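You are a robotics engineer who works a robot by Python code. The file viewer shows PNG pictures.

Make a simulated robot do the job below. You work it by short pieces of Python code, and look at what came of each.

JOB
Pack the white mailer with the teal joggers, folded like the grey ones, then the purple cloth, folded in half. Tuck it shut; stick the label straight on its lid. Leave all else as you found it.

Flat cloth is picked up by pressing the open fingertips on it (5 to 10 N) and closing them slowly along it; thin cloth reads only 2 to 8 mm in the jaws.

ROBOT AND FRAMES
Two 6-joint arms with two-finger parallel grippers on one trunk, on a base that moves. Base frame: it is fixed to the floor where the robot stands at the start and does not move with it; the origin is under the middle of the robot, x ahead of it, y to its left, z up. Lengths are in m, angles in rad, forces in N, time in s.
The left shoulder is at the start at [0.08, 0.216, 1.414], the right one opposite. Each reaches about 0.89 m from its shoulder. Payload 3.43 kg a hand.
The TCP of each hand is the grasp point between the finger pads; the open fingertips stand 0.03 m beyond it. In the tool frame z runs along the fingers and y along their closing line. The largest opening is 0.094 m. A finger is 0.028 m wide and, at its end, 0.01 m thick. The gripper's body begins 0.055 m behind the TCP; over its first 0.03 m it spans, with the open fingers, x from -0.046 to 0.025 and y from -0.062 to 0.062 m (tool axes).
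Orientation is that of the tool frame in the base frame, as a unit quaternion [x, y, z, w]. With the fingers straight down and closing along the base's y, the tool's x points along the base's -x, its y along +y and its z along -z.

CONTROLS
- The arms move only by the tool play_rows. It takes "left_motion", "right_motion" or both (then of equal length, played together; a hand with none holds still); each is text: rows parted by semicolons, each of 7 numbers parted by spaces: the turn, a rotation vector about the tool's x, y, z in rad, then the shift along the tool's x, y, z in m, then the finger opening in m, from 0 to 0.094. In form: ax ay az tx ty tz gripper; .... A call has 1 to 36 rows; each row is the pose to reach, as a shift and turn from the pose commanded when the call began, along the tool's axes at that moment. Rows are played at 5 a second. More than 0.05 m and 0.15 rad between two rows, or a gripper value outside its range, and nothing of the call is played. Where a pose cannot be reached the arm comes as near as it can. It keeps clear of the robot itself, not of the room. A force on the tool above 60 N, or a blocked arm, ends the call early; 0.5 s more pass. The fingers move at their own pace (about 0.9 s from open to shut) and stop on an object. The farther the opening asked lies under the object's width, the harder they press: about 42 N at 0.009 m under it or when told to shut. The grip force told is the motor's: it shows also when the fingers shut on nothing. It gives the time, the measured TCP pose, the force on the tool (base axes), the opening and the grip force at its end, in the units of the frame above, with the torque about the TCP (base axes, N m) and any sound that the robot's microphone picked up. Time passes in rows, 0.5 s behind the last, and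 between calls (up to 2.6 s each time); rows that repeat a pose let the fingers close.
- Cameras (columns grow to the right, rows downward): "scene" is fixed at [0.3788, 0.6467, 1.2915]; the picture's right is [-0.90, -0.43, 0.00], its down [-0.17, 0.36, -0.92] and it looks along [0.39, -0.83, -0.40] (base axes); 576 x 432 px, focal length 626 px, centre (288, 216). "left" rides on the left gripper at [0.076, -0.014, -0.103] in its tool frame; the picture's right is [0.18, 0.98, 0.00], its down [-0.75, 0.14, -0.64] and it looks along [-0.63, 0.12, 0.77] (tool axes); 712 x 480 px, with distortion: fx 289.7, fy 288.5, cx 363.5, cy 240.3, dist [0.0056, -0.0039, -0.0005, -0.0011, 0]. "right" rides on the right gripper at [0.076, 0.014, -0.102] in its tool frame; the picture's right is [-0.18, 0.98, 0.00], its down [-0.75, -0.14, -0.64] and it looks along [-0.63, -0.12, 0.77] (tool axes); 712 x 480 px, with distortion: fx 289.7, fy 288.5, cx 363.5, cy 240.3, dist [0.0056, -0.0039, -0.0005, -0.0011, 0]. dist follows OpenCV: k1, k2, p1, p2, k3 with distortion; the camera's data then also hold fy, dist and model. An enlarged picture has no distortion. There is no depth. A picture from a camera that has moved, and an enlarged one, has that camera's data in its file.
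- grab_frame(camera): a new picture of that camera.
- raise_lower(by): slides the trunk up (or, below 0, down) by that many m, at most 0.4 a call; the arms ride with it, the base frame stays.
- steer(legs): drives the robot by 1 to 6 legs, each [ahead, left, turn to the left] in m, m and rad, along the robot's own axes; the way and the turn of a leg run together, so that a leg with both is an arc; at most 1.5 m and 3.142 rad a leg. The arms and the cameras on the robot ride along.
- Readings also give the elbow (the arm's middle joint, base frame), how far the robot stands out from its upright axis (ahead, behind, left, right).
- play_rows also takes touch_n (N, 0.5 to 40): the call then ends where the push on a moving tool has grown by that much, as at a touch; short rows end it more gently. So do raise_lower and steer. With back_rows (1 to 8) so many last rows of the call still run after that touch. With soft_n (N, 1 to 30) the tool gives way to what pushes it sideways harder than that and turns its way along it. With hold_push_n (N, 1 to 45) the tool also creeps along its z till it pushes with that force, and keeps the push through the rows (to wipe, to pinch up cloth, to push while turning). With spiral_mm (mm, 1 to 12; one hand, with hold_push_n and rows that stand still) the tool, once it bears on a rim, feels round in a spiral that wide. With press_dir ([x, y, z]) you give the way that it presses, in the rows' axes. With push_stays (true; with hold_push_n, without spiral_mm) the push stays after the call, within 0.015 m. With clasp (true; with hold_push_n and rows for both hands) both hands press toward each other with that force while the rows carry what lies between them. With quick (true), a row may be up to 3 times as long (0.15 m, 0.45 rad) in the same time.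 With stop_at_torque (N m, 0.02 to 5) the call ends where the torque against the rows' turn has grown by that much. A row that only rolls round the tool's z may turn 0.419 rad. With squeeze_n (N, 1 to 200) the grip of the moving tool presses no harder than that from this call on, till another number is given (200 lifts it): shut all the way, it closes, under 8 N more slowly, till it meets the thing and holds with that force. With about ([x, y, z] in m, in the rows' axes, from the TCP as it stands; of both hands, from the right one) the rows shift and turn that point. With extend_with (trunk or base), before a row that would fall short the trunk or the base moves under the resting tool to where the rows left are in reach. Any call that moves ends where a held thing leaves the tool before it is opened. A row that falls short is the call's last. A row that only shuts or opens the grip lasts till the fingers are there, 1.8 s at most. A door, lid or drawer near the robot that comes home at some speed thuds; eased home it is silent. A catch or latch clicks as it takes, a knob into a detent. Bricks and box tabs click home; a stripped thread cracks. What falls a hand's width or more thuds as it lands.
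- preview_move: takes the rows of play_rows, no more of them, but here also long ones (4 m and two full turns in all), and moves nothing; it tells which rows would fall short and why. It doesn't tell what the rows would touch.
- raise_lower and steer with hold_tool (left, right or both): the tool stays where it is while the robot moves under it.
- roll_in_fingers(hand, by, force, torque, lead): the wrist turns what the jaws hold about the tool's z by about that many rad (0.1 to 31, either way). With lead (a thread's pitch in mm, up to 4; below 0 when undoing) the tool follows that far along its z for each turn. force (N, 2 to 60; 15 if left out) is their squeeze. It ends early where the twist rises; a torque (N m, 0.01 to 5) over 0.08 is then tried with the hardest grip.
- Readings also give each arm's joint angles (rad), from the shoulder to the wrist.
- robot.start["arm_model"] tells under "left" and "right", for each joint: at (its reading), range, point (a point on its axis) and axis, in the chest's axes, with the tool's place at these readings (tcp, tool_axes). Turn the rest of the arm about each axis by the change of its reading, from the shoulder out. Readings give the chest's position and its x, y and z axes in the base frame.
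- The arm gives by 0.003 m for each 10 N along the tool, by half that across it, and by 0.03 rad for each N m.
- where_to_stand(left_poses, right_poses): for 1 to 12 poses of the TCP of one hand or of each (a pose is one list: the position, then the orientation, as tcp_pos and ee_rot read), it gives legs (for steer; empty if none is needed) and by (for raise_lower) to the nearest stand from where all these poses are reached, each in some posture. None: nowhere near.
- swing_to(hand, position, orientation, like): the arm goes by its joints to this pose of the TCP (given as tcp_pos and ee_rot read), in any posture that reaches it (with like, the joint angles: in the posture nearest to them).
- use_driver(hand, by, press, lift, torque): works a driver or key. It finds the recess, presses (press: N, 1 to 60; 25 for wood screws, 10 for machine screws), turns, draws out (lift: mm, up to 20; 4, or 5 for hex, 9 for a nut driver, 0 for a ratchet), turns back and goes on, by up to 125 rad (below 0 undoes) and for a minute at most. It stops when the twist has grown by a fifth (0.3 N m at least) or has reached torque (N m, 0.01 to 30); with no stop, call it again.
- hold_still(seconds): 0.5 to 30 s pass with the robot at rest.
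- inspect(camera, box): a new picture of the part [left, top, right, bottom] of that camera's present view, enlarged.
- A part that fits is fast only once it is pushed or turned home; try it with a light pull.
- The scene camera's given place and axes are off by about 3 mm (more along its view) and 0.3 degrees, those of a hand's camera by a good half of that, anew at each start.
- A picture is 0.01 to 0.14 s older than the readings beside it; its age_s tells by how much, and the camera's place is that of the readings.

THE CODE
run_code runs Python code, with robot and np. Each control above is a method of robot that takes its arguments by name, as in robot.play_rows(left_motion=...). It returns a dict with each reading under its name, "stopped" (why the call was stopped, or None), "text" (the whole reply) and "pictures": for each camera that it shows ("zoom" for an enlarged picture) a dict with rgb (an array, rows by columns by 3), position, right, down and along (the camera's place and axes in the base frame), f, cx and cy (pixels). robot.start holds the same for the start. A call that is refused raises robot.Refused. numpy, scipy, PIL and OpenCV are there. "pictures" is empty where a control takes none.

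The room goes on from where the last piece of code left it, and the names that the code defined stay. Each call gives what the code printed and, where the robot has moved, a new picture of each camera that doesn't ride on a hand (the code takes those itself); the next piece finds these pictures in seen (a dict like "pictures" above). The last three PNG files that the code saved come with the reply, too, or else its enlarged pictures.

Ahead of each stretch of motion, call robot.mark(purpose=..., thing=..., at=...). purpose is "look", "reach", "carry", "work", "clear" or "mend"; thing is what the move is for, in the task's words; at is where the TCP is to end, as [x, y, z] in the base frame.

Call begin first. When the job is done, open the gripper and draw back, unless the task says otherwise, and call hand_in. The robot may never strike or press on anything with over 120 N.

Request:
begin()

```text
The code runs in /workdir/runs/start0.
t: 0.0
left_tcp_pos: [0.5627, 0.1954, 0.986]
left_ee_rot: [0.001, 1.0, -0.001, 0.0]
left_wrist_force: [0.0, 0.0, 0.0]
left_ft_torque: [0.0, 0.0, 0.0]
left_finger_gap: 0.094
left_finger_force: 0.0
left_joint angles: [-0.042, 0.408, 0.0, 1.583, 0.002, -1.991, 0.04]
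left_elbow: [0.258, 0.208, 1.096]
right_tcp_pos: [0.5722, -0.27, 0.9111]
right_ee_rot: [0.0, 1.0, 0.0, 0.0]
right_wrist_force: [0.0, 0.0, 0.0]
right_ft_torque: [0.0, 0.0, 0.0]
right_finger_gap: 0.094
right_finger_force: 0.0
right_joint angles: [0.11, 0.401, 0.0, 1.353, 0.0, -1.756, -0.11]
right_elbow: [0.255, -0.235, 1.095]
trunk travel left (down, up): [-0.745, 0.095]
robot x, y, heading: [-0.0003, 0.0011, -0.002]
stands out: [0.62, 0.33, 0.3, 0.33]
chest position: [0.0004, 0.0, 1.4133]
chest axes: [[1.0, 0.0, -0.0003], [0.0, 1.0, 0.0], [0.0003, 0.0, 1.0]]
at 0 s; pictures: scene
```

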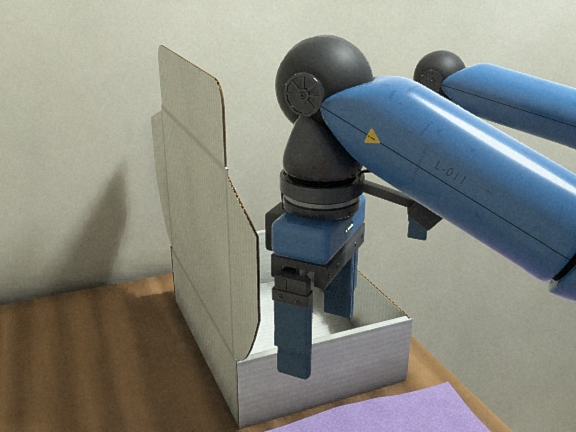

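```python
import numpy as np, json
from PIL import Image
print(robot.start.keys())
print(robot.start['text'])
print(robot.start['arm_model'])
def save(p,name,scale=1):
    im=Image.fromarray(p['rgb'].astype(np.uint8))
    if scale!=1: im=im.resize((int(im.width*scale),int(im.height*scale)),Image.LANCZOS)
    im.save(name)
L=robot.grab_frame(camera='left'); R=robot.grab_frame(camera='right')
pL=L['pictures']['left']; pR=R['pictures']['right']
print({k:v for k,v in pL.items() if k!='rgb'})
print({k:v for k,v in pR.items() if k!='rgb'})
print({k:v for k,v in robot.start['pictures']['scene'].items() if k!='rgb'})
save(pL,'l0.png',2); save(pR,'r0.png',2); save(robot.start['pictures']['scene'],'s0.png',2)
```

```text
dict_keys(['stopped', 'text', 't', 'left_tcp_pos', 'left_ee_rot', 'left_wrist_force', 'left_ft_torque', 'left_finger_gap', 'left_finger_force', 'left_joint angles', 'left_elbow', 'right_tcp_pos', 'right_ee_rot', 'right_wrist_force', 'right_ft_torque', 'right_finger_gap', 'right_finger_force', 'right_joint angles', 'right_elbow', 'trunk travel left (down, up)', 'robot x, y, heading', 'stands out', 'chest position', 'chest axes', 'pictures', 'arm_model'])
t: 0.0
left_tcp_pos: [0.5627, 0.1954, 0.986]
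left_ee_rot: [0.001, 1.0, -0.001, 0.0]
left_wrist_force: [0.0, 0.0, 0.0]
left_ft_torque: [0.0, 0.0, 0.0]
left_finger_gap: 0.094
left_finger_force: 0.0
left_joint angles: [-0.042, 0.408, 0.0, 1.583, 0.002, -1.991, 0.04]
left_elbow: [0.258, 0.208, 1.096]
right_tcp_pos: [0.5722, -0.27, 0.9111]
right_ee_rot: [0.0, 1.0, 0.0, 0.0]
right_wrist_force: [0.0, 0.0, 0.0]
right_ft_torque: [0.0, 0.0, 0.0]
right_finger_gap: 0.094
right_finger_force: 0.0
right_joint angles: [0.11, 0.401, 0.0, 1.353, 0.0, -1.756, -0.11]
right_elbow: [0.255, -0.235, 1.095]
trunk travel left (down, up): [-0.745, 0.095]
robot x, y, heading: [-0.0003, 0.0011, -0.002]
stands out: [0.62, 0.33, 0.3, 0.33]
chest position: [0.0004, 0.0, 1.4133]
chest axes: [[1.0, 0.0, -0.0003], [0.0, 1.0, 0.0], [0.0003, 0.0, 1.0]]
{'left': {'at': [-0.04119, 0.40841, 0.0, 1.58266, 0.00175, -1.99142, 0.04084], 'range': [[-1.8675, 1.8675], [-1.15192, 2.16421], [0.0, 0.0], [0.03491, 2.56563], [-2.86234, 2.86234], [-2.00713, 2.00713], [-3.00197, 3.00197]], 'point': [[0.0796, 0.2157, 0.1021], [0.0796, 0.2157, 0.0002], [0.1228, 0.2139, -0.0996], [0.2574, 0.2083, -0.3177], [0.3652, 0.2039, -0.31], [0.5622, 0.1958, -0.2218], [0.5622, 0.1957, -0.2918]], 'axis': [[-0.0003, 0.0, 1.0], [-0.0411, -0.9992, 0.0], [0.0, 0.0, 0.0], [-0.0411, -0.9992, 0.0], [-0.9121, 0.0376, -0.4082], [-0.0419, -0.9991, 0.0017], [0.0002, 0.0016, 1.0]], 'slides': [False, False, False, False, False, False, False], 'tcp': [0.5621, 0.1954, -0.4268], 'tool_axes': [[-1.0, 0.001, 0.0002], [0.001, 1.0, -0.0016], [-0.0002, -0.0016, -1.0]]}, 'right': {'at': [0.11013, 0.4023, 0.0, 1.35333, 0.00017, -1.75545, -0.10961], 'range': [[-1.8675, 1.8675], [-1.15192, 2.16421], [0.0, 0.0], [0.03491, 2.56563], [-2.86234, 2.86234], [-2.00713, 2.00713], [-3.00197, 3.00197]], 'point': [[0.0796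, -0.2156, 0.1021], [0.0796, -0.2156, 0.0002], [0.122, -0.2203, -0.0998], [0.2546, -0.235, -0.3187], [0.3606, -0.2467, -0.3364], [0.5716, -0.27, -0.2967], [0.5716, -0.27, -0.3667]], 'axis': [[0.0003, 0.0, -1.0], [-0.11, -0.9939, 0.0], [0.0, 0.0, 0.0], [-0.11, -0.9939, 0.0], [0.977, -0.1081, 0.184], [-0.1099, -0.9939, -0.0002], [0.0005, 0.0002, -1.0]], 'slides': [False, False, False, False, False, False, False], 'tcp': [0.5717, -0.27, -0.5017], 'tool_axes': [[-1.0, 0.0005, -0.0005], [0.0005, 1.0, 0.0002], [0.0005, 0.0002, -1.0]]}}
{'position': array([0.4862, 0.1811, 1.0892]), 'right': array([-0.1845,  0.9829, -0.0019]), 'down': array([0.7537, 0.1427, 0.6416]), 'along': array([ 0.6309,  0.1169, -0.7671]), 'f': 289.7, 'cx': 363.5, 'cy': 240.3, 'fy': 288.5, 'dist': array([ 0.0056, -0.0039, -0.0005, -0.0011,  0.    ]), 'model': 'radial', 'age_s': 0.038}
{'position': array([ 0.4958, -0.2558,  1.0132]), 'right': array([1.832e-01, 9.831e-01, 1.000e-04]), 'down': array([ 0.7533, -0.1403,  0.6425]), 'along': array([ 0.6316, -0.1176, -0.7663]), 'f': 289.7, 'cx': 363.5, 'cy': 240.3, 'fy': 288.5, 'dist': array([ 0.0056, -0.0039, -0.0005, -0.0011,  0.    ]), 'model': 'radial', 'age_s': 0.019}
{'position': array([0.3788, 0.6467, 1.2915]), 'right': array([-0.9048, -0.4258,  0.    ]), 'down': array([-0.1694,  0.36  , -0.9175]), 'along': array([ 0.3906, -0.8301, -0.3978]), 'f': 625.5, 'cx': 288.0, 'cy': 216.0, 'age_s': 0.048}
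at 0 s; pictures: l0.png, r0.png, s0.png
```

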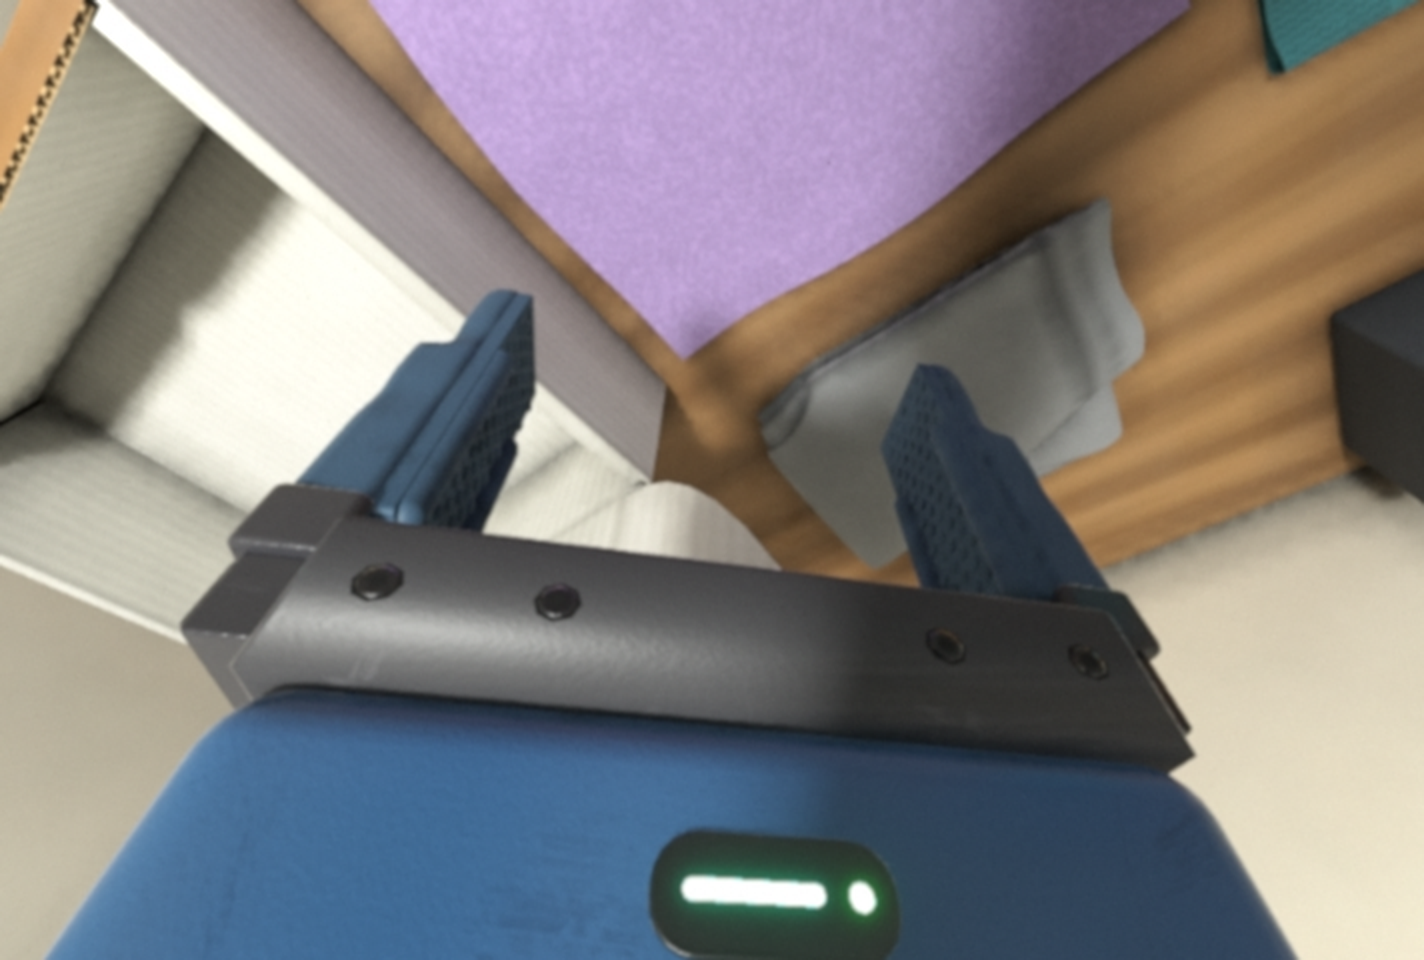

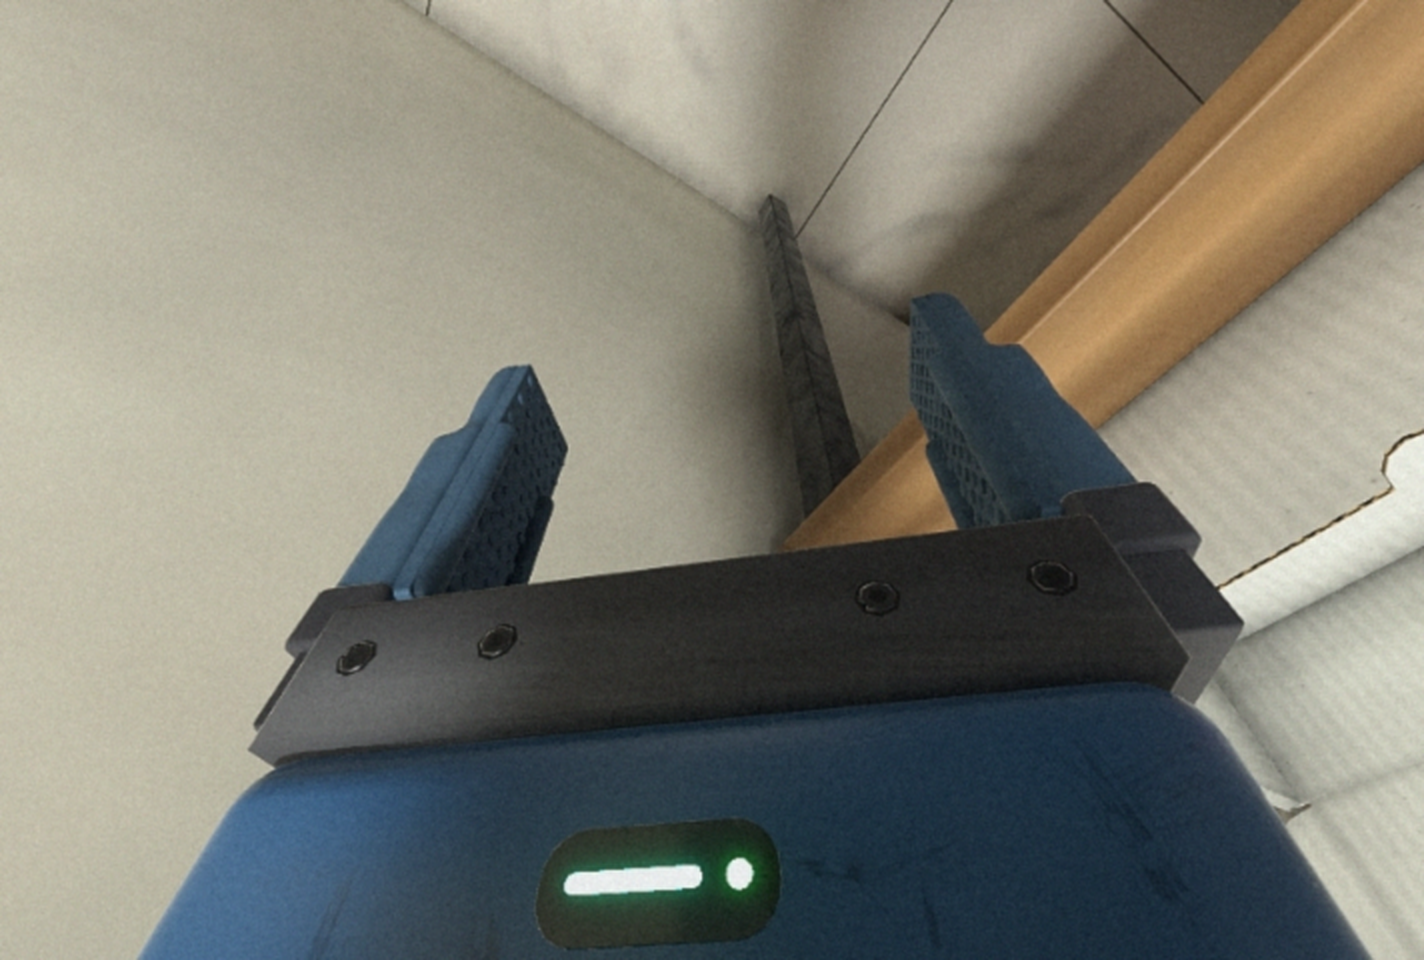

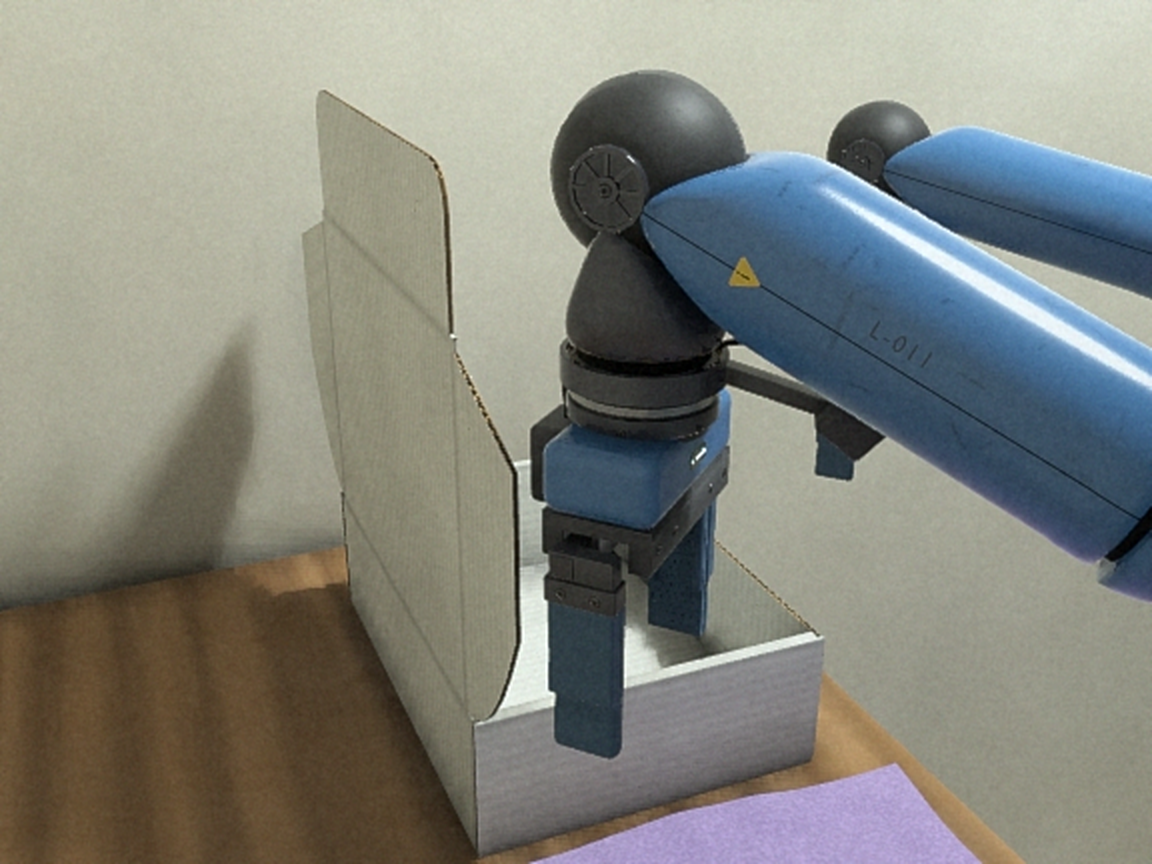

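```python
import cv2
from scipy.spatial.transform import Rotation as Rot
def ray(p,u,v):
    f=p['f']; fy=p.get('fy',f)
    if 'dist' in p and p['dist'] is not None:
        K=np.array([[f,0,p['cx']],[0,fy,p['cy']],[0,0,1.]])
        x,y=cv2.undistortPoints(np.array([[[u,v]]],float),K,np.array(p['dist'],float))[0,0]
    else: x=(u-p['cx'])/f; y=(v-p['cy'])/fy
    d=np.array(p['along'])+x*np.array(p['right'])+y*np.array(p['down'])
    return np.array(p['position']),d/np.linalg.norm(d)
def onz(p,u,v,z):
    o,d=ray(p,u,v); return o+d*(z-o[2])/d[2]
def onplane(p,u,v,pt,n):
    o,d=ray(p,u,v); n=np.array(n); return o+d*np.dot(np.array(pt)-o,n)/np.dot(d,n)
def tri(*obs):
    A=np.zeros((3,3));b=np.zeros(3);rs=[]
    for p,u,v in obs:
        o,d=ray(p,u,v);M=np.eye(3)-np.outer(d,d);A+=M;b+=M@o;rs.append((o,M))
    X=np.linalg.solve(A,b)
    return X,[round(float(np.linalg.norm(M@(X-o))),4) for o,M in rs]
def proj(p,X):
    X=np.atleast_2d(X)-np.array(p['position'])
    z=X@np.array(p['along']);x=X@np.array(p['right'])/z;y=X@np.array(p['down'])/z
    if 'dist' in p and p['dist'] is not None:
        k1,k2,p1,p2,k3=p['dist'];r2=x*x+y*y;r2c=np.minimum(r2,4);s=1+k1*r2c+k2*r2c**2
        x,y=x*s+2*p1*x*y+p2*(r2+2*x*x),y*s+p1*(r2+2*y*y)+2*p2*x*y
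    u=p['cx']+p['f']*x;v=p['cy']+p.get('fy',p['f'])*y
    u[z<=0]=-1e4
    return np.stack([u,v],-1)
def ortho(p,z,xr,yr,res=0.001,grid=0.05,name=None):
    # top view: up=+x, left=+y
    xs=np.arange(xr[1],xr[0],-res);ys=np.arange(yr[1],yr[0],-res)
    XX,YY=np.meshgrid(xs,ys,indexing='ij')
    uv=proj(p,np.stack([XX.ravel(),YY.ravel(),np.full(XX.size,z)],-1)).reshape(XX.shape+(2,)).astype(np.float32)
    im=cv2.remap(p['rgb'].astype(np.uint8),uv[...,0],uv[...,1],cv2.INTER_CUBIC)
    im=np.ascontiguousarray(im)
    if grid:
        ov=im.copy()
        for x in np.arange(np.ceil(xr[0]/grid)*grid,xr[1],grid):
            r=int(round((xr[1]-x)/res));cv2.line(ov,(0,r),(im.shape[1],r),(255,255,0),1)
        for y in np.arange(np.ceil(yr[0]/grid)*grid,yr[1],grid):
            c=int(round((yr[1]-y)/res));cv2.line(ov,(c,0),(c,im.shape[0]),(255,255,0),1)
        im=cv2.addWeighted(ov,0.3,im,0.7,0)
        for x in np.arange(np.ceil(xr[0]/grid)*grid,xr[1],grid):
            r=int(round((xr[1]-x)/res));cv2.putText(im,'%.2f'%x,(2,r-2),0,0.4,(255,0,0),1)
        for y in np.arange(np.ceil(yr[0]/grid)*grid,yr[1],grid):
            c=int(round((yr[1]-y)/res));cv2.putText(im,'%.2f'%y,(c+2,12),0,0.4,(255,0,0),1)
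    if name: Image.fromarray(im).save(name)
    return im
pS=robot.start['pictures']['scene']
np.set_printoptions(precision=4,suppress=True)
print(tri((pS,477/2,722/2),(pL,650/2,482/2)))
print(tri((pS,477/2,855/2),(pL,665/2,386/2)))
print(tri((pS,823/2,637/2),(pL,95/2,20/2)))
```

```text
(array([0.6571, 0.1777, 0.89  ]), [0.0001, 0.0001])
(array([0.661 , 0.1773, 0.7991]), [0.0005, 0.0005])
(array([0.5205, 0.0057, 0.8801]), [0.0036, 0.0036])
at 0 s; pictures: none, as the robot has not moved
```

```python
a=ortho(pL,0.80,(0.2,1.1),(-0.3,0.9),res=0.001,name='o1.png')
a=ortho(pS,0.80,(0.2,1.1),(-0.6,0.6),res=0.001,name='o2.png')
a=ortho(pR,0.80,(0.2,1.1),(-0.6,0.6),res=0.001,name='o3.png')
```

```text
at 0 s; pictures: o1.png, o2.png, o3.png
```

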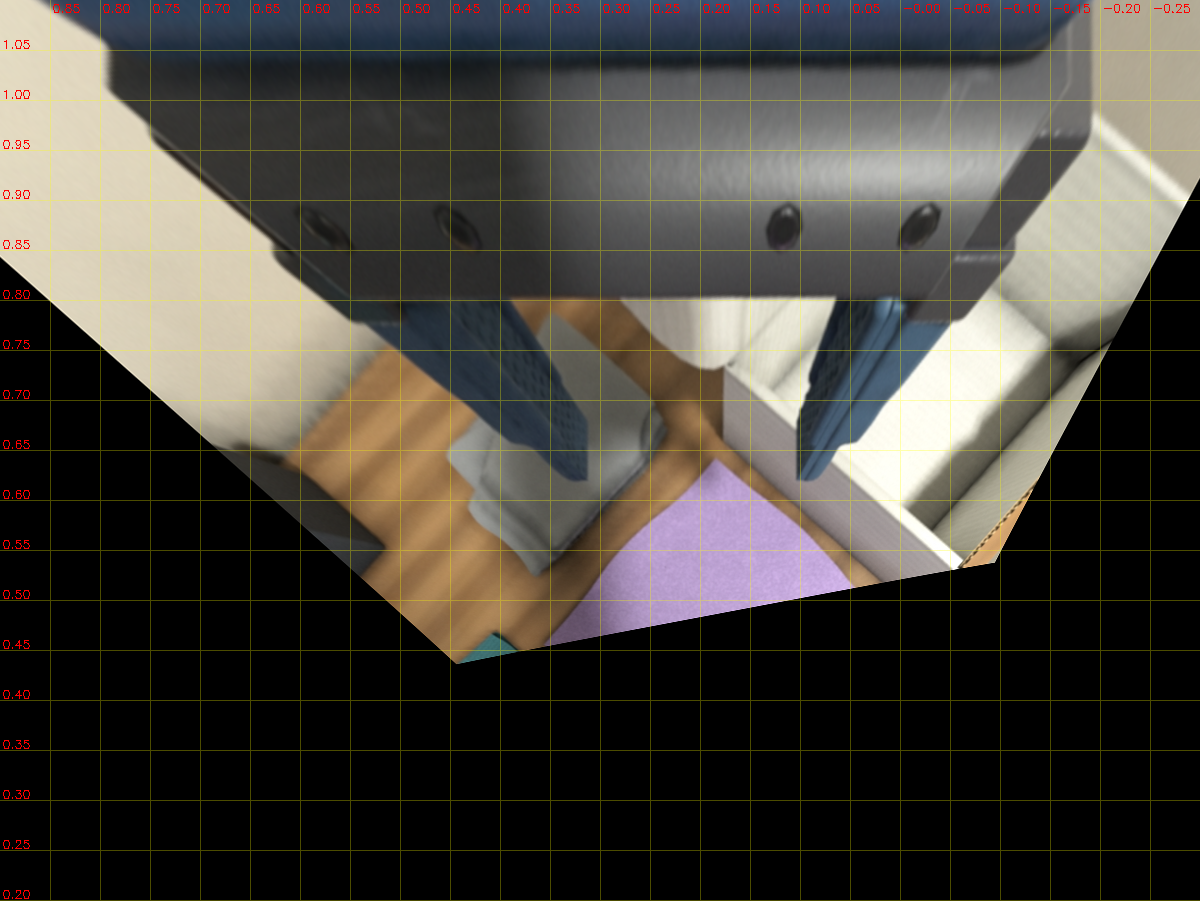

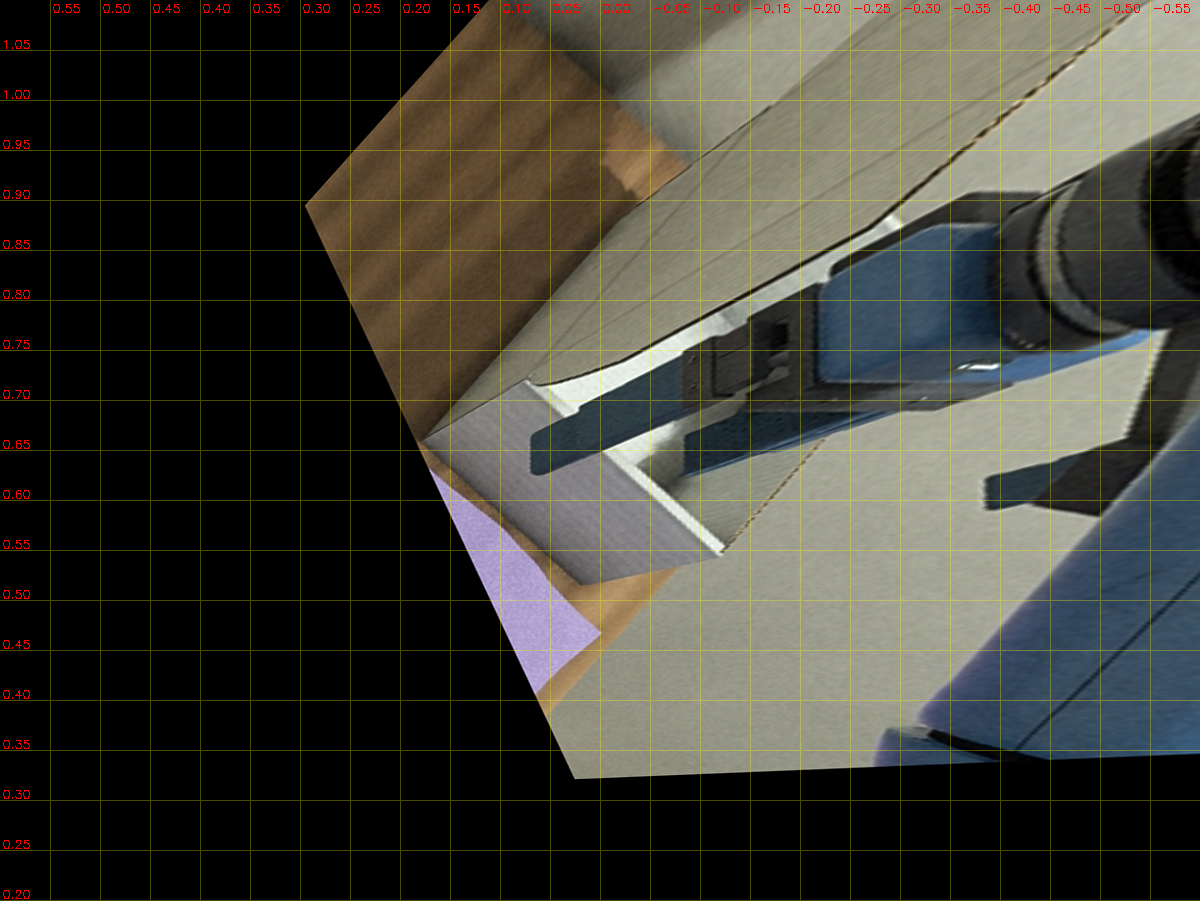

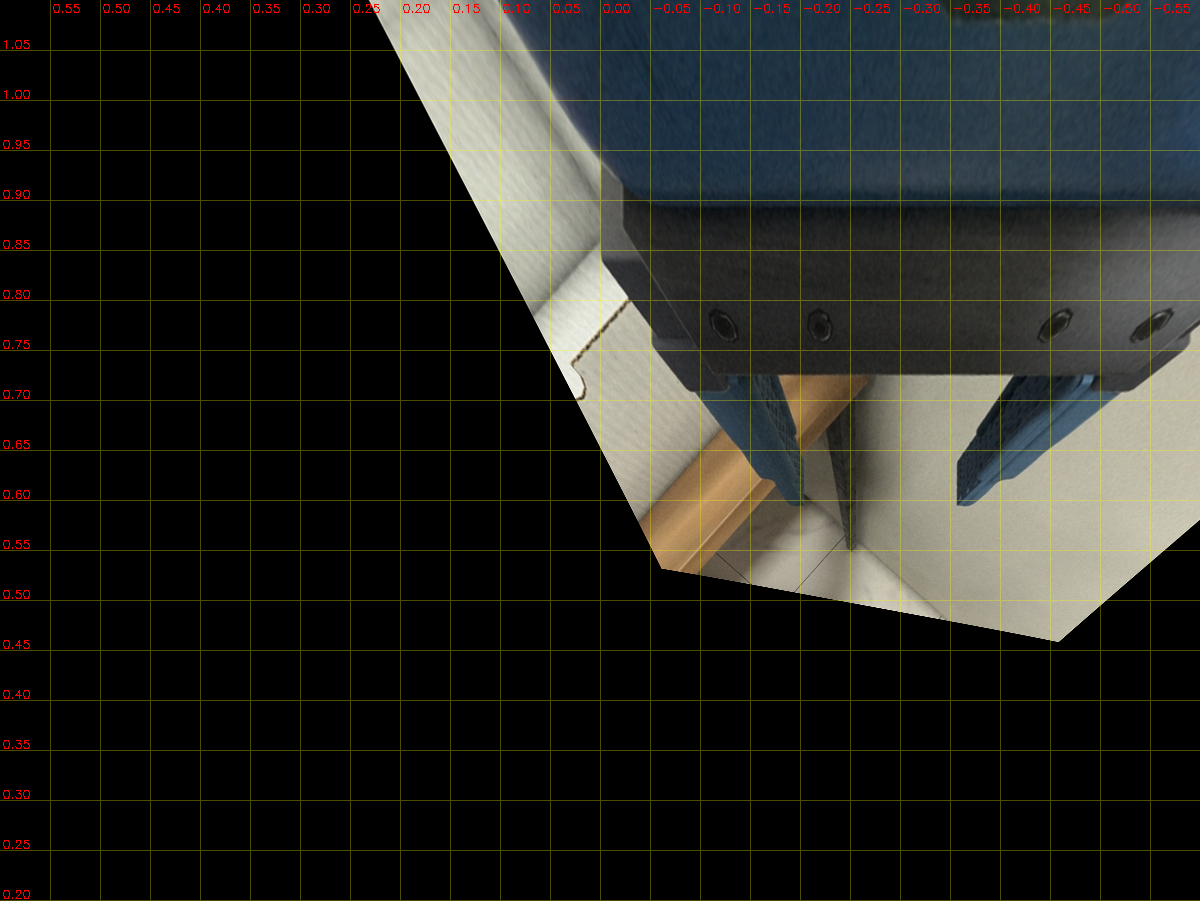

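```python
from scipy.optimize import least_squares
AM=robot.start['arm_model']
def fk(hand,q,allpts=False):
    m=AM[hand];T=np.eye(4);pts=[]
    for i in range(7):
        pts.append(T[:3,:3]@np.array(m['point'][i])+T[:3,3])
        if i==2: continue
        a=np.array(m['axis'][i]);a=a/np.linalg.norm(a);p=np.array(m['point'][i])
        Rm=Rot.from_rotvec(a*(q[i]-m['at'][i])).as_matrix()
        E=np.eye(4);E[:3,:3]=Rm;E[:3,3]=p-Rm@p;T=T@E
    P=T[:3,:3]@np.array(m['tcp'])+T[:3,3];Rr=T[:3,:3]@np.array(m['tool_axes']).T
    return (P,Rr,np.array(pts)) if allpts else (P,Rr)
IDX=[0,1,3,4,5,6]
def ik_chest(hand,P,Rm,q0):
    rg=np.array(AM[hand]['range'])[IDX]
    def f(x):
        q=np.zeros(7);q[IDX]=x;p,r=fk(hand,q)
        return np.r_[p-P,0.2*Rot.from_matrix(r@Rm.T).as_rotvec()]
    x0=np.clip(np.array(q0)[IDX],rg[:,0]+1e-4,rg[:,1]-1e-4)
    s=least_squares(f,x0,bounds=(rg[:,0],rg[:,1]),xtol=1e-6,ftol=1e-8,max_nfev=60)
    q=np.zeros(7);q[IDX]=s.x
    return q,float(np.linalg.norm(s.fun))
# table edges
for nm,p,pts in [('R front edge',pR,[(1370/2,0),(1120/2,245/2)]),('S front',pS,[(828/2,672/2),(1010/2,862/2)]),('box back',pS,[(477/2,855/2),(352/2,603/2)]),('box left',pS,[(477/2,855/2),(812/2,760/2)]),('box front',pR,[(1424/2,163/2),(1100/2,428/2)])]:
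    a,b=[onz(p,u,v,0.8) for u,v in pts];d=b-a
    print(nm,a,b,np.degrees(np.arctan2(d[1],d[0])),np.linalg.norm(d))
z=robot.inspect(camera='scene',box=[130,20,430,432])
save(z['pictures']['zoom'],'z.png');print({k:v for k,v in z['pictures']['zoom'].items() if k!='rgb'},z['pictures']['zoom']['rgb'].shape)
```

```text
R front edge [ 0.5295 -0.0761  0.8   ] [ 0.5889 -0.13    0.8   ] -42.279903432669514 0.0802010179782326
S front [ 0.5294 -0.0786  0.8   ] [0.3915 0.0581 0.8   ] 135.24328127422223 0.19416818280254639
box back [0.6599 0.1784 0.8   ] [ 0.8762 -0.0152  0.8   ] -41.8325801964892 0.2902641019222671
box left [0.6599 0.1784 0.8   ] [0.5139 0.0184 0.8   ] -132.38152529488028 0.216547699142665
box front [ 0.579  -0.0371  0.8   ] [ 0.6719 -0.1192  0.8   ] -41.4800527522926 0.12395372871466677
{'position': array([0.3788, 0.6467, 1.2915]), 'right': array([-0.9048, -0.4258,  0.    ]), 'down': array([-0.1694,  0.36  , -0.9175]), 'along': array([ 0.3906, -0.8301, -0.3978]), 'f': 655.8, 'cx': 296.4, 'cy': 205.5, 'age_s': 0.048} (432, 576, 3)
at 0 s; pictures: z.png
```

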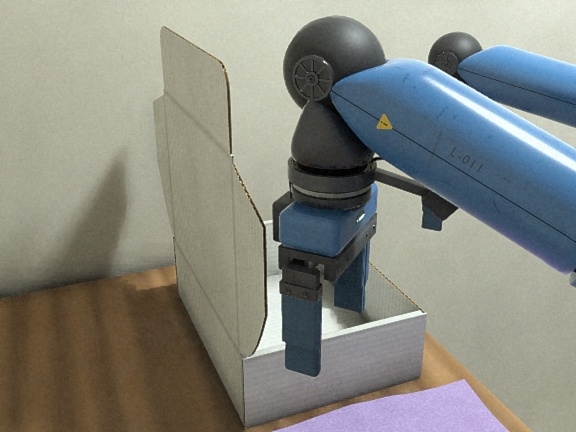

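```python
from scipy.spatial.transform import Slerp
TH=np.radians(48.0)
RT=Rot.from_euler('z',TH).as_matrix()      # table -> base
def T2B(p): return RT@np.array(p,float)
def B2T(p): return RT.T@np.array(p,float)
def camT(p):
    q=dict(p)
    for k in ('position','right','down','along'): q[k]=B2T(p[k])
    return q
R0=np.diag([-1.,1,-1])
def tool(yaw=0,lean=0,toward=0):
    Ry=Rot.from_euler('z',yaw,degrees=True).as_matrix()
    t=np.radians(toward);ax=np.array([np.sin(t),-np.cos(t),0])
    return Rot.from_rotvec(ax*np.radians(lean)).as_matrix()@Ry@R0
S={};cmd={};grip={'left':0.094,'right':0.094}
def meas(h): return B2T(S[h+'_tcp_pos']),RT.T@Rot.from_quat(S[h+'_ee_rot']).as_matrix()
def force(h): return B2T(S[h+'_wrist_force'])
def upd(r,sync=()):
    S.update({k:v for k,v in r.items() if k not in('pictures','text')})
    for h in sync: cmd[h]=meas(h)
    return r
upd(robot.start,('left','right'))
def show(hands=('left','right')):
    for h in hands:
        P,Rm=meas(h)
        print(h,'P',P,'dcmd',P-cmd[h][0],'dR %.3f'%np.linalg.norm(Rot.from_matrix(Rm@cmd[h][1].T).as_rotvec()),'z',Rm[:,2].round(2),'y',Rm[:,1].round(2),'F',force(h).round(1),'gap',S[h+'_finger_gap'],S[h+'_finger_force'],'q',np.array(S[h+'_joint angles'])[IDX].round(2))
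    print('t',S['t'],'stopped',S['stopped'],'chest',B2T(S['chest position']),'hdg %.1f'%np.degrees(S['robot x, y, heading'][2]-TH),{k:v for k,v in S.items() if 'sound' in k or 'heard' in k})
def rows_txt(h,traj):
    P0,R0_=cmd[h];out=[]
    for P,Rm,g in traj:
        out.append(' '.join('%.5f'%x for x in np.r_[Rot.from_matrix(R0_.T@Rm).as_rotvec(),R0_.T@(np.array(P)-P0),np.clip(g,0,0.094)]))
    return '; '.join(out)
def play(left=None,right=None,quiet=False,**kw):
    tr={h:t for h,t in(('left',left),('right',right)) if t is not None}
    n=max(len(t) for t in tr.values())
    for h in tr: tr[h]=list(tr[h])+[tr[h][-1]]*(n-len(tr[h]))
    for k in [k for k in S if 'sound' in k or 'heard' in k]: del S[k]
    for i in range(0,n,36):
        r=robot.play_rows(**{h+'_motion':rows_txt(h,t[i:i+36]) for h,t in tr.items()},**kw);upd(r)
        for h,t in tr.items():
            e=t[i:i+36][-1];cmd[h]=(np.array(e[0],float),e[1]);grip[h]=e[2]
            if r['stopped'] or 'hold_push_n' in kw or 'soft_n' in kw: cmd[h]=meas(h)
        known=tuple(k+':' for k in robot.start.keys())
        ex=[l for l in r['text'].split('\n') if not l.startswith(known)]
        if ex and not quiet: print('>>',ex)
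        if r['stopped']: break
    if not quiet: show(tuple(tr))
    return r
def preview(left=None,right=None):
    tr={h:t for h,t in(('left',left),('right',right)) if t is not None}
    n=max(len(t) for t in tr.values())
    for h in tr: tr[h]=list(tr[h])+[tr[h][-1]]*(n-len(tr[h]))
    k=np.unique(np.linspace(0,n-1,min(n,36)).round().astype(int))
    r=robot.preview_move(**{h+'_motion':rows_txt(h,[t[i] for i in k]) for h,t in tr.items()})
    print(r['text'])
def path(h,wps,step=0.035,rstep=0.11,n=None,start=None,blend=0.03,ease=True):
    """smooth rows through waypoints (P,R,g); corners are rounded by about blend"""
    st=start if start is not None else (cmd[h][0],cmd[h][1],grip[h])
    W=[(np.array(st[0],float),st[1],st[2])]
    for w in wps:
        W.append((np.array(w[0],float),W[-1][1] if len(w)<2 or w[1] is None else w[1],W[-1][2] if len(w)<3 or w[2] is None else w[2]))
    c=[max(np.linalg.norm(b[0]-a[0])/step,np.linalg.norm(Rot.from_matrix(b[1]@a[1].T).as_rotvec())/rstep,1e-3) for a,b in zip(W,W[1:])]
    s=np.r_[0,np.cumsum(c)];L=s[-1]
    sl=Slerp(s,Rot.from_matrix([w[1] for w in W]));PP=np.array([w[0] for w in W])
    if n is None: n=max(1,int(np.ceil(L+(1.5 if ease and L>1 else 0))))
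    t=np.arange(1,n+1)/n
    if ease and n>3:
        a=min(0.3,1.5/n);vm=1/(1-a)
        t=np.where(t<a,vm*t*t/(2*a),np.where(t>1-a,1-vm*(1-t)**2/(2*a),vm*(t-a/2)))
    out=[]
    for x in t*L:
        x=min(x,L);w=min(blend/step,x,L-x) if len(W)>2 else 0
        xs=x+np.linspace(-w,w,9)
        P=np.array([np.interp(xs,s,PP[:,k]).mean() for k in range(3)])
        out.append((P,sl(x).as_matrix(),float(np.interp(x,s,[w_[2] for w_ in W]))))
    return out
def path2(lw,rw,**kw):
    n=max(len(path('left',lw,**kw)),len(path('right',rw,**kw)))
    return dict(left=path('left',lw,n=n,**kw),right=path('right',rw,n=n,**kw))
def chestT():
    return B2T(S['chest position']),RT.T@np.array(S['chest axes']).T
def ik(h,P,Rm,q0=None,chest=None):
    cp,cr=chestT() if chest is None else (np.array(chest[:3],float),Rot.from_euler('z',chest[3],degrees=True).as_matrix())
    return ik_chest(h,cr.T@(np.array(P)-cp),cr.T@Rm,S[h+'_joint angles'] if q0 is None else q0)
def mark(purpose,thing,at): robot.mark(purpose=purpose,thing=thing,at=[float(x) for x in T2B(at)])
def grab(c):
    return camT(robot.grab_frame(camera=c)['pictures'][c])
def zoom(c,box):
    return camT(robot.inspect(camera=c,box=[int(b) for b in box])['pictures']['zoom'])
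tS,tL0,tR0=camT(pS),camT(pL),camT(pR)
show()
for h,v in(('left',0.22),('right',-0.22)):
    for u,z,l in[(0.32,1.1,15),(0.34,1.1,15),(0.36,1.1,15),(0.36,1.08,12),(0.36,1.12,18)]:
        print(h,u,z,l,ik(h,(u,v,z),tool(0,l),chest=(0,0,1.503,0)))
```

```text
left P [ 0.5217 -0.2874  0.986 ] dcmd [0. 0. 0.] dR 0.000 z [-0. -0. -1.] y [ 0.74  0.67 -0.  ] F [0. 0. 0.] gap 0.094 0.0 q [-0.04  0.41  1.58  0.   -1.99  0.04]
right P [ 0.1822 -0.6059  0.9111] dcmd [0. 0. 0.] dR 0.000 z [ 0.  0. -1.] y [0.74 0.67 0.  ] F [0. 0. 0.] gap 0.094 0.0 q [ 0.11  0.4   1.35  0.   -1.76 -0.11]
t 0.0 stopped None chest [ 0.0003 -0.0003  1.4133] hdg -48.1 {}
left 0.32 1.1 15 (array([ 0.0235, -0.3716,  0.    ,  2.5321,  0.0064, -1.899 , -0.0207]), 9.952062005664625e-12)
left 0.34 1.1 15 (array([ 0.0213, -0.3069,  0.    ,  2.487 ,  0.0058, -1.9186, -0.0186]), 9.099784904418003e-13)
left 0.36 1.1 15 (array([ 0.0194, -0.2452,  0.    ,  2.4392,  0.0054, -1.9325, -0.0169]), 8.433412196082478e-14)
left 0.36 1.08 12 (array([ 0.0185, -0.241 ,  0.    ,  2.3742,  0.0041, -1.924 , -0.0168]), 3.785800646316667e-13)
left 0.36 1.12 18 (array([ 0.0203, -0.2457,  0.    ,  2.5014,  0.0067, -1.9418, -0.0169]), 2.6829048186492826e-14)
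right 0.32 1.1 15 (array([ 0.0234, -0.3718,  0.    ,  2.5326,  0.0064, -1.8994, -0.0205]), 3.673709784681128e-07)
right 0.34 1.1 15 (array([ 0.0211, -0.3071,  0.    ,  2.4875,  0.0058, -1.9189, -0.0184]), 8.705700740234617e-12)
right 0.36 1.1 15 (array([ 0.0193, -0.2454,  0.    ,  2.4397,  0.0053, -1.9328, -0.0167]), 9.15862914993149e-11)
right 0.36 1.08 12 (array([ 0.0184, -0.2413,  0.    ,  2.3747,  0.004 , -1.9243, -0.0166]), 2.540450806635685e-07)
right 0.36 1.12 18 (array([ 0.0202, -0.2459,  0.    ,  2.5019,  0.0067, -1.9421, -0.0168]), 1.549056509372705e-10)
at 0 s; pictures: none, as the robot has not moved
```

```python
mark('look','teal joggers, grey joggers, purple cloth and label',(0.32,0.22,1.085))
upd(robot.raise_lower(by=0.09),('left','right'))
Rl=RT.T@tool(0,12)
play(**path2([(B2T((0.32,0.22,1.085)),Rl)],[(B2T((0.32,-0.22,1.085)),Rl)]))
r=upd(robot.steer(legs=[[0,0,float(TH-S['robot x, y, heading'][2])]]),('left','right'));print(r['text'])
show()
L1=grab('left');R1=grab('right')
def saver(p,name,scale=2):
    im=Image.fromarray(p['rgb'].astype(np.uint8)[::-1,::-1]);im.resize((int(im.width*scale),int(im.height*scale)),Image.LANCZOS).save(name)
save(L1,'l1.png',2);save(R1,'r1.png',2)
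```

```text
>> ['left hand out of reach, approached as far as the arm can: row 3 (row 3: joint 5 at its end (1 is at the shoulder); short by 0.03 m and 0.017 rad)', "left joints allow a turn about the tool's z of: [2.967, -2.967]", "right joints allow a turn about the tool's z of: [2.967, -2.793]"]
left P [ 0.5009 -0.2584  1.0748] dcmd [ 0.1233 -0.1678 -0.0102] dR 0.175 z [ 0.02 -0.03 -1.  ] y [ 0.74  0.67 -0.  ] F [-0.8  0.9 -1.1] gap 0.094 0.0 q [-0.04  0.3   1.75  0.   -2.01  0.04]
right P [ 0.1472 -0.5467  1.0242] dcmd [ 0.0966 -0.1617 -0.0608] dR 0.153 z [ 0.04 -0.04 -1.  ] y [ 0.74  0.67 -0.  ] F [ 0.8 -0.3  0.8] gap 0.094 0.0 q [ 0.1   0.19  1.73  0.   -1.87 -0.1 ]
t 2.7 stopped None chest [0.     0.0001 1.5029] hdg -48.1 {}
t: 5.1
left_tcp_pos: [0.2036, 0.5263, 1.0747]
left_ee_rot: [-0.407, 0.913, 0.005, 0.017]
left_wrist_force: [-1.3, -1.5, 0.0]
left_ft_torque: [0.21, -0.05, 0.13]
left_finger_gap: 0.094
left_finger_force: 0.1
left_joint angles: [-0.035, 0.297, 0.0, 1.751, 0.003, -2.012, 0.037]
left_elbow: [-0.009, 0.305, 1.167]
right_tcp_pos: [0.5281, 0.2057, 1.0241]
right_ee_rot: [-0.407, 0.913, 0.01, 0.024]
right_wrist_force: [-0.4, 0.7, 1.8]
right_ft_torque: [-0.05, -0.19, 0.1]
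right_finger_gap: 0.094
right_finger_force: 0.1
right_joint angles: [0.098, 0.194, 0.0, 1.73, 0.003, -1.871, -0.096]
right_elbow: [0.292, -0.013, 1.154]
trunk travel left (down, up): [-0.834, 0.006]
robot x, y, heading: [-0.0014, 0.0001, 0.839]
stands out: [0.57, 0.41, 0.34, 0.34]
chest position: [-0.0005, 0.001, 1.5028]
chest axes: [[0.6677, 0.7444, -0.0002], [-0.7444, 0.6677, -0.0008], [-0.0005, 0.0007, 1.0]]
left P [0.5274 0.2009 1.0747] dcmd [0. 0. 0.] dR 0.000 z [ 0.04 -0.   -1.  ] y [-0.  1. -0.] F [-2. -0.  0.] gap 0.094 0.1 q [-0.04  0.3   1.75  0.   -2.01  0.04]
right P [ 0.5062 -0.2548  1.0241] dcmd [0. 0. 0.] dR 0.000 z [ 0.05 -0.   -1.  ] y [-0.  1. -0.] F [0.3 0.8 1.8] gap 0.094 0.1 q [ 0.1   0.19  1.73  0.   -1.87 -0.1 ]
t 5.1 stopped None chest [0.0004 0.001  1.5028] hdg 0.1 {}
at 5 s; pictures: scene, l1.png, r1.png
```

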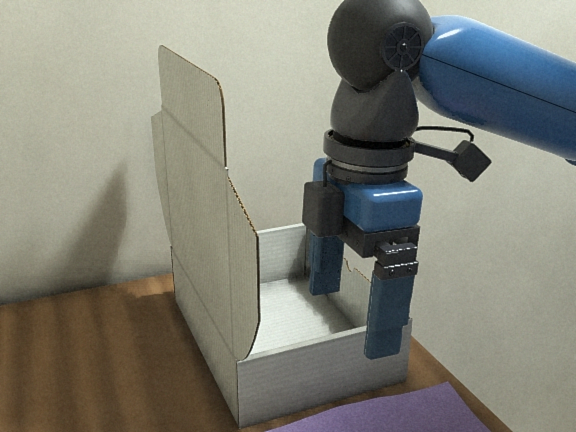

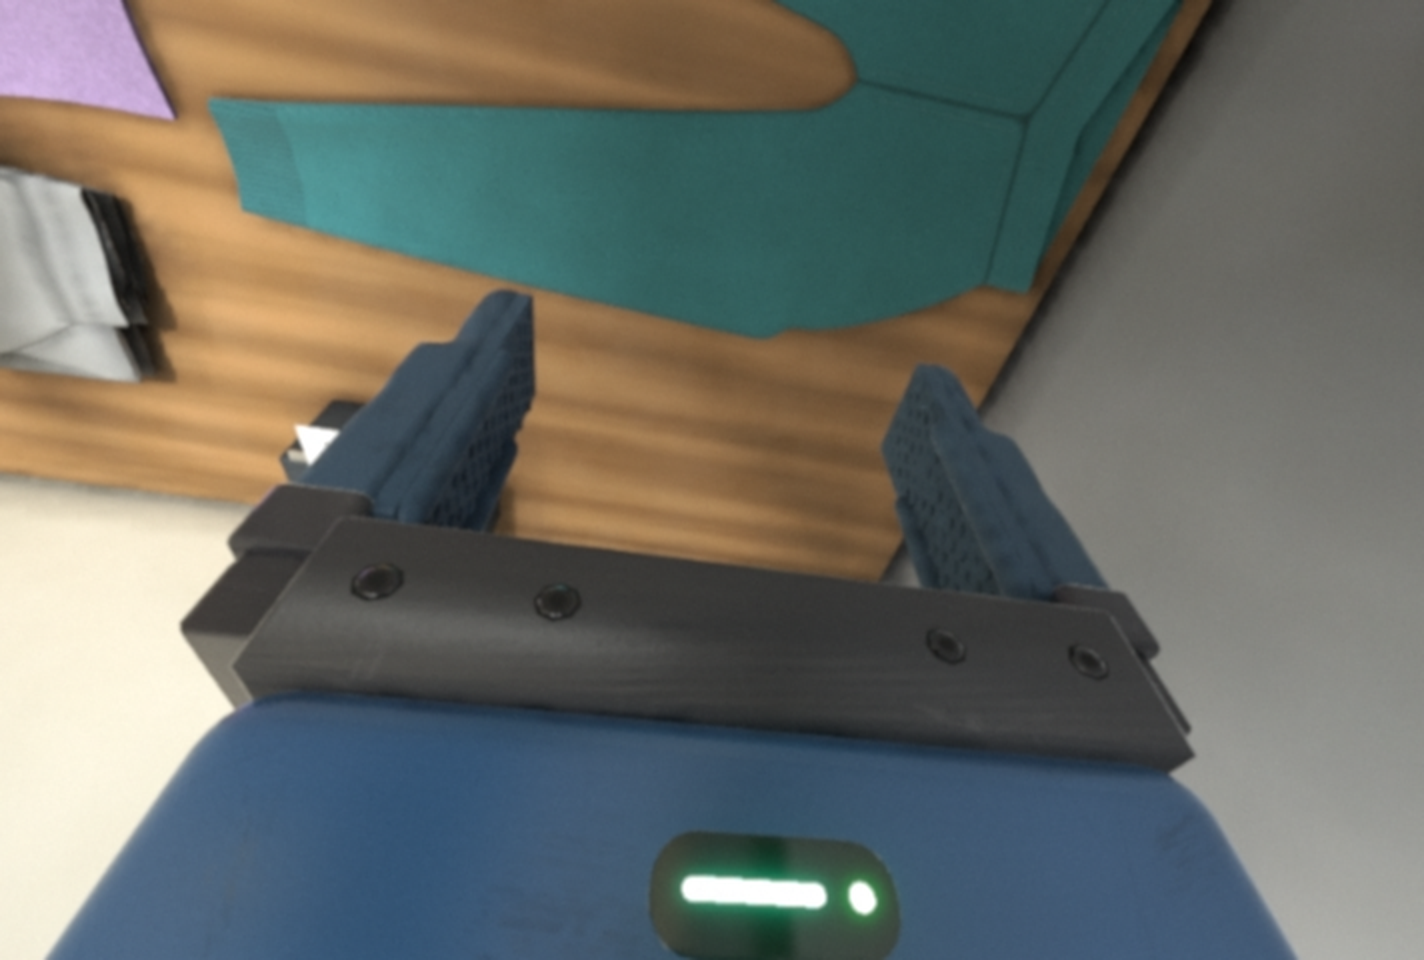

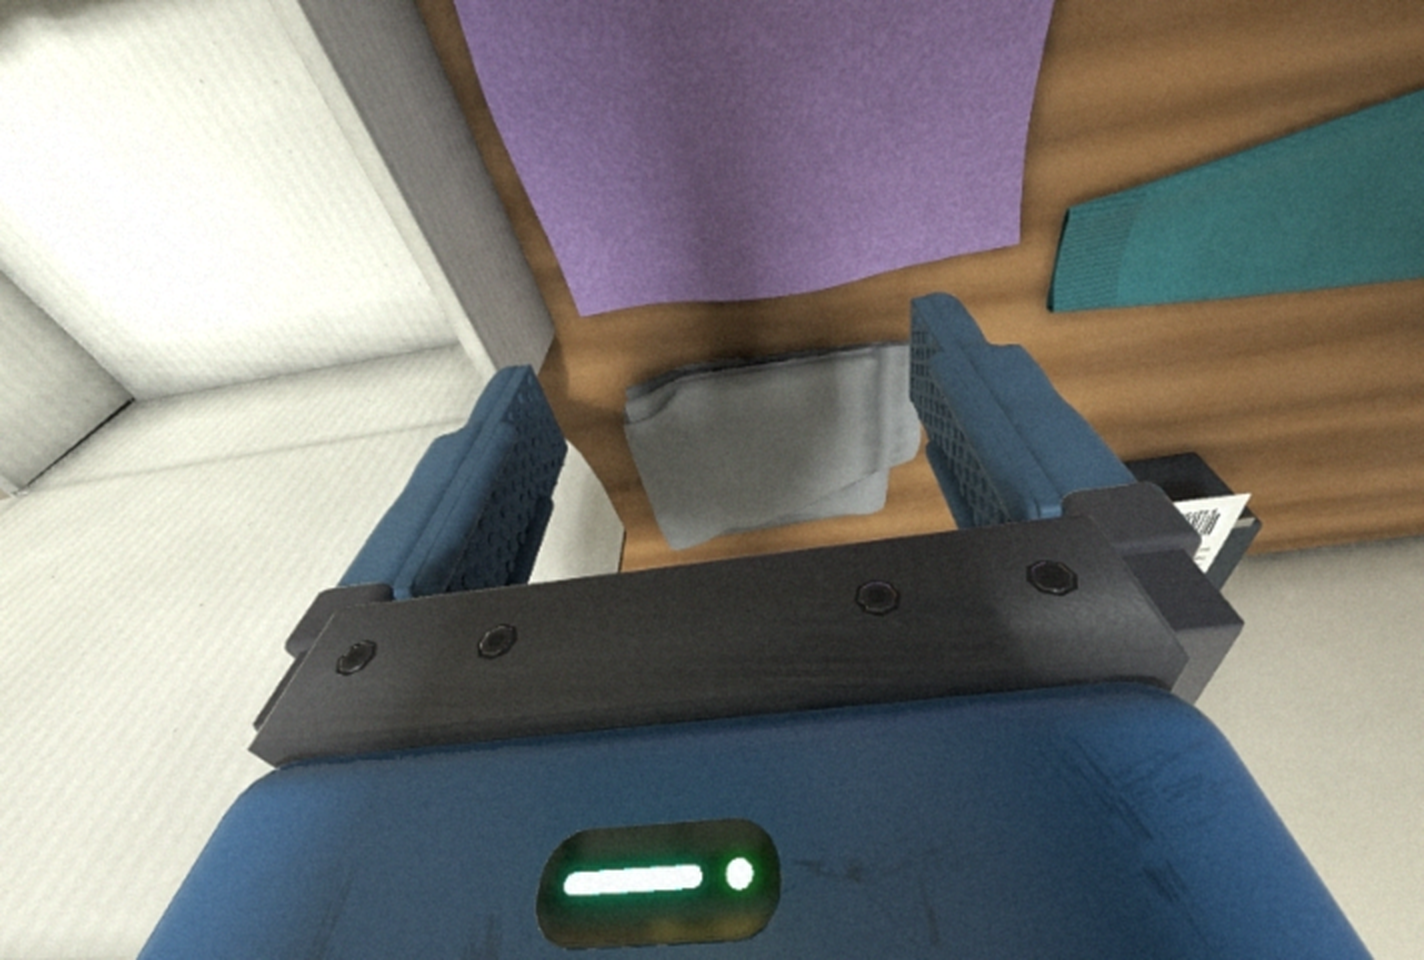

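```python
ortho(L1,0.80,(0.25,0.95),(-0.45,0.7),res=0.0008,name='o1.png')
ortho(R1,0.80,(0.25,0.95),(-0.7,0.3),res=0.0008,name='o2.png')
Z1=zoom('right',[300,155,475,285]);save(Z1,'z1.png',2)
print(Z1['rgb'].shape)
```

```text
(481, 712, 3)
at 5 s; pictures: o1.png, o2.png, z1.png
```

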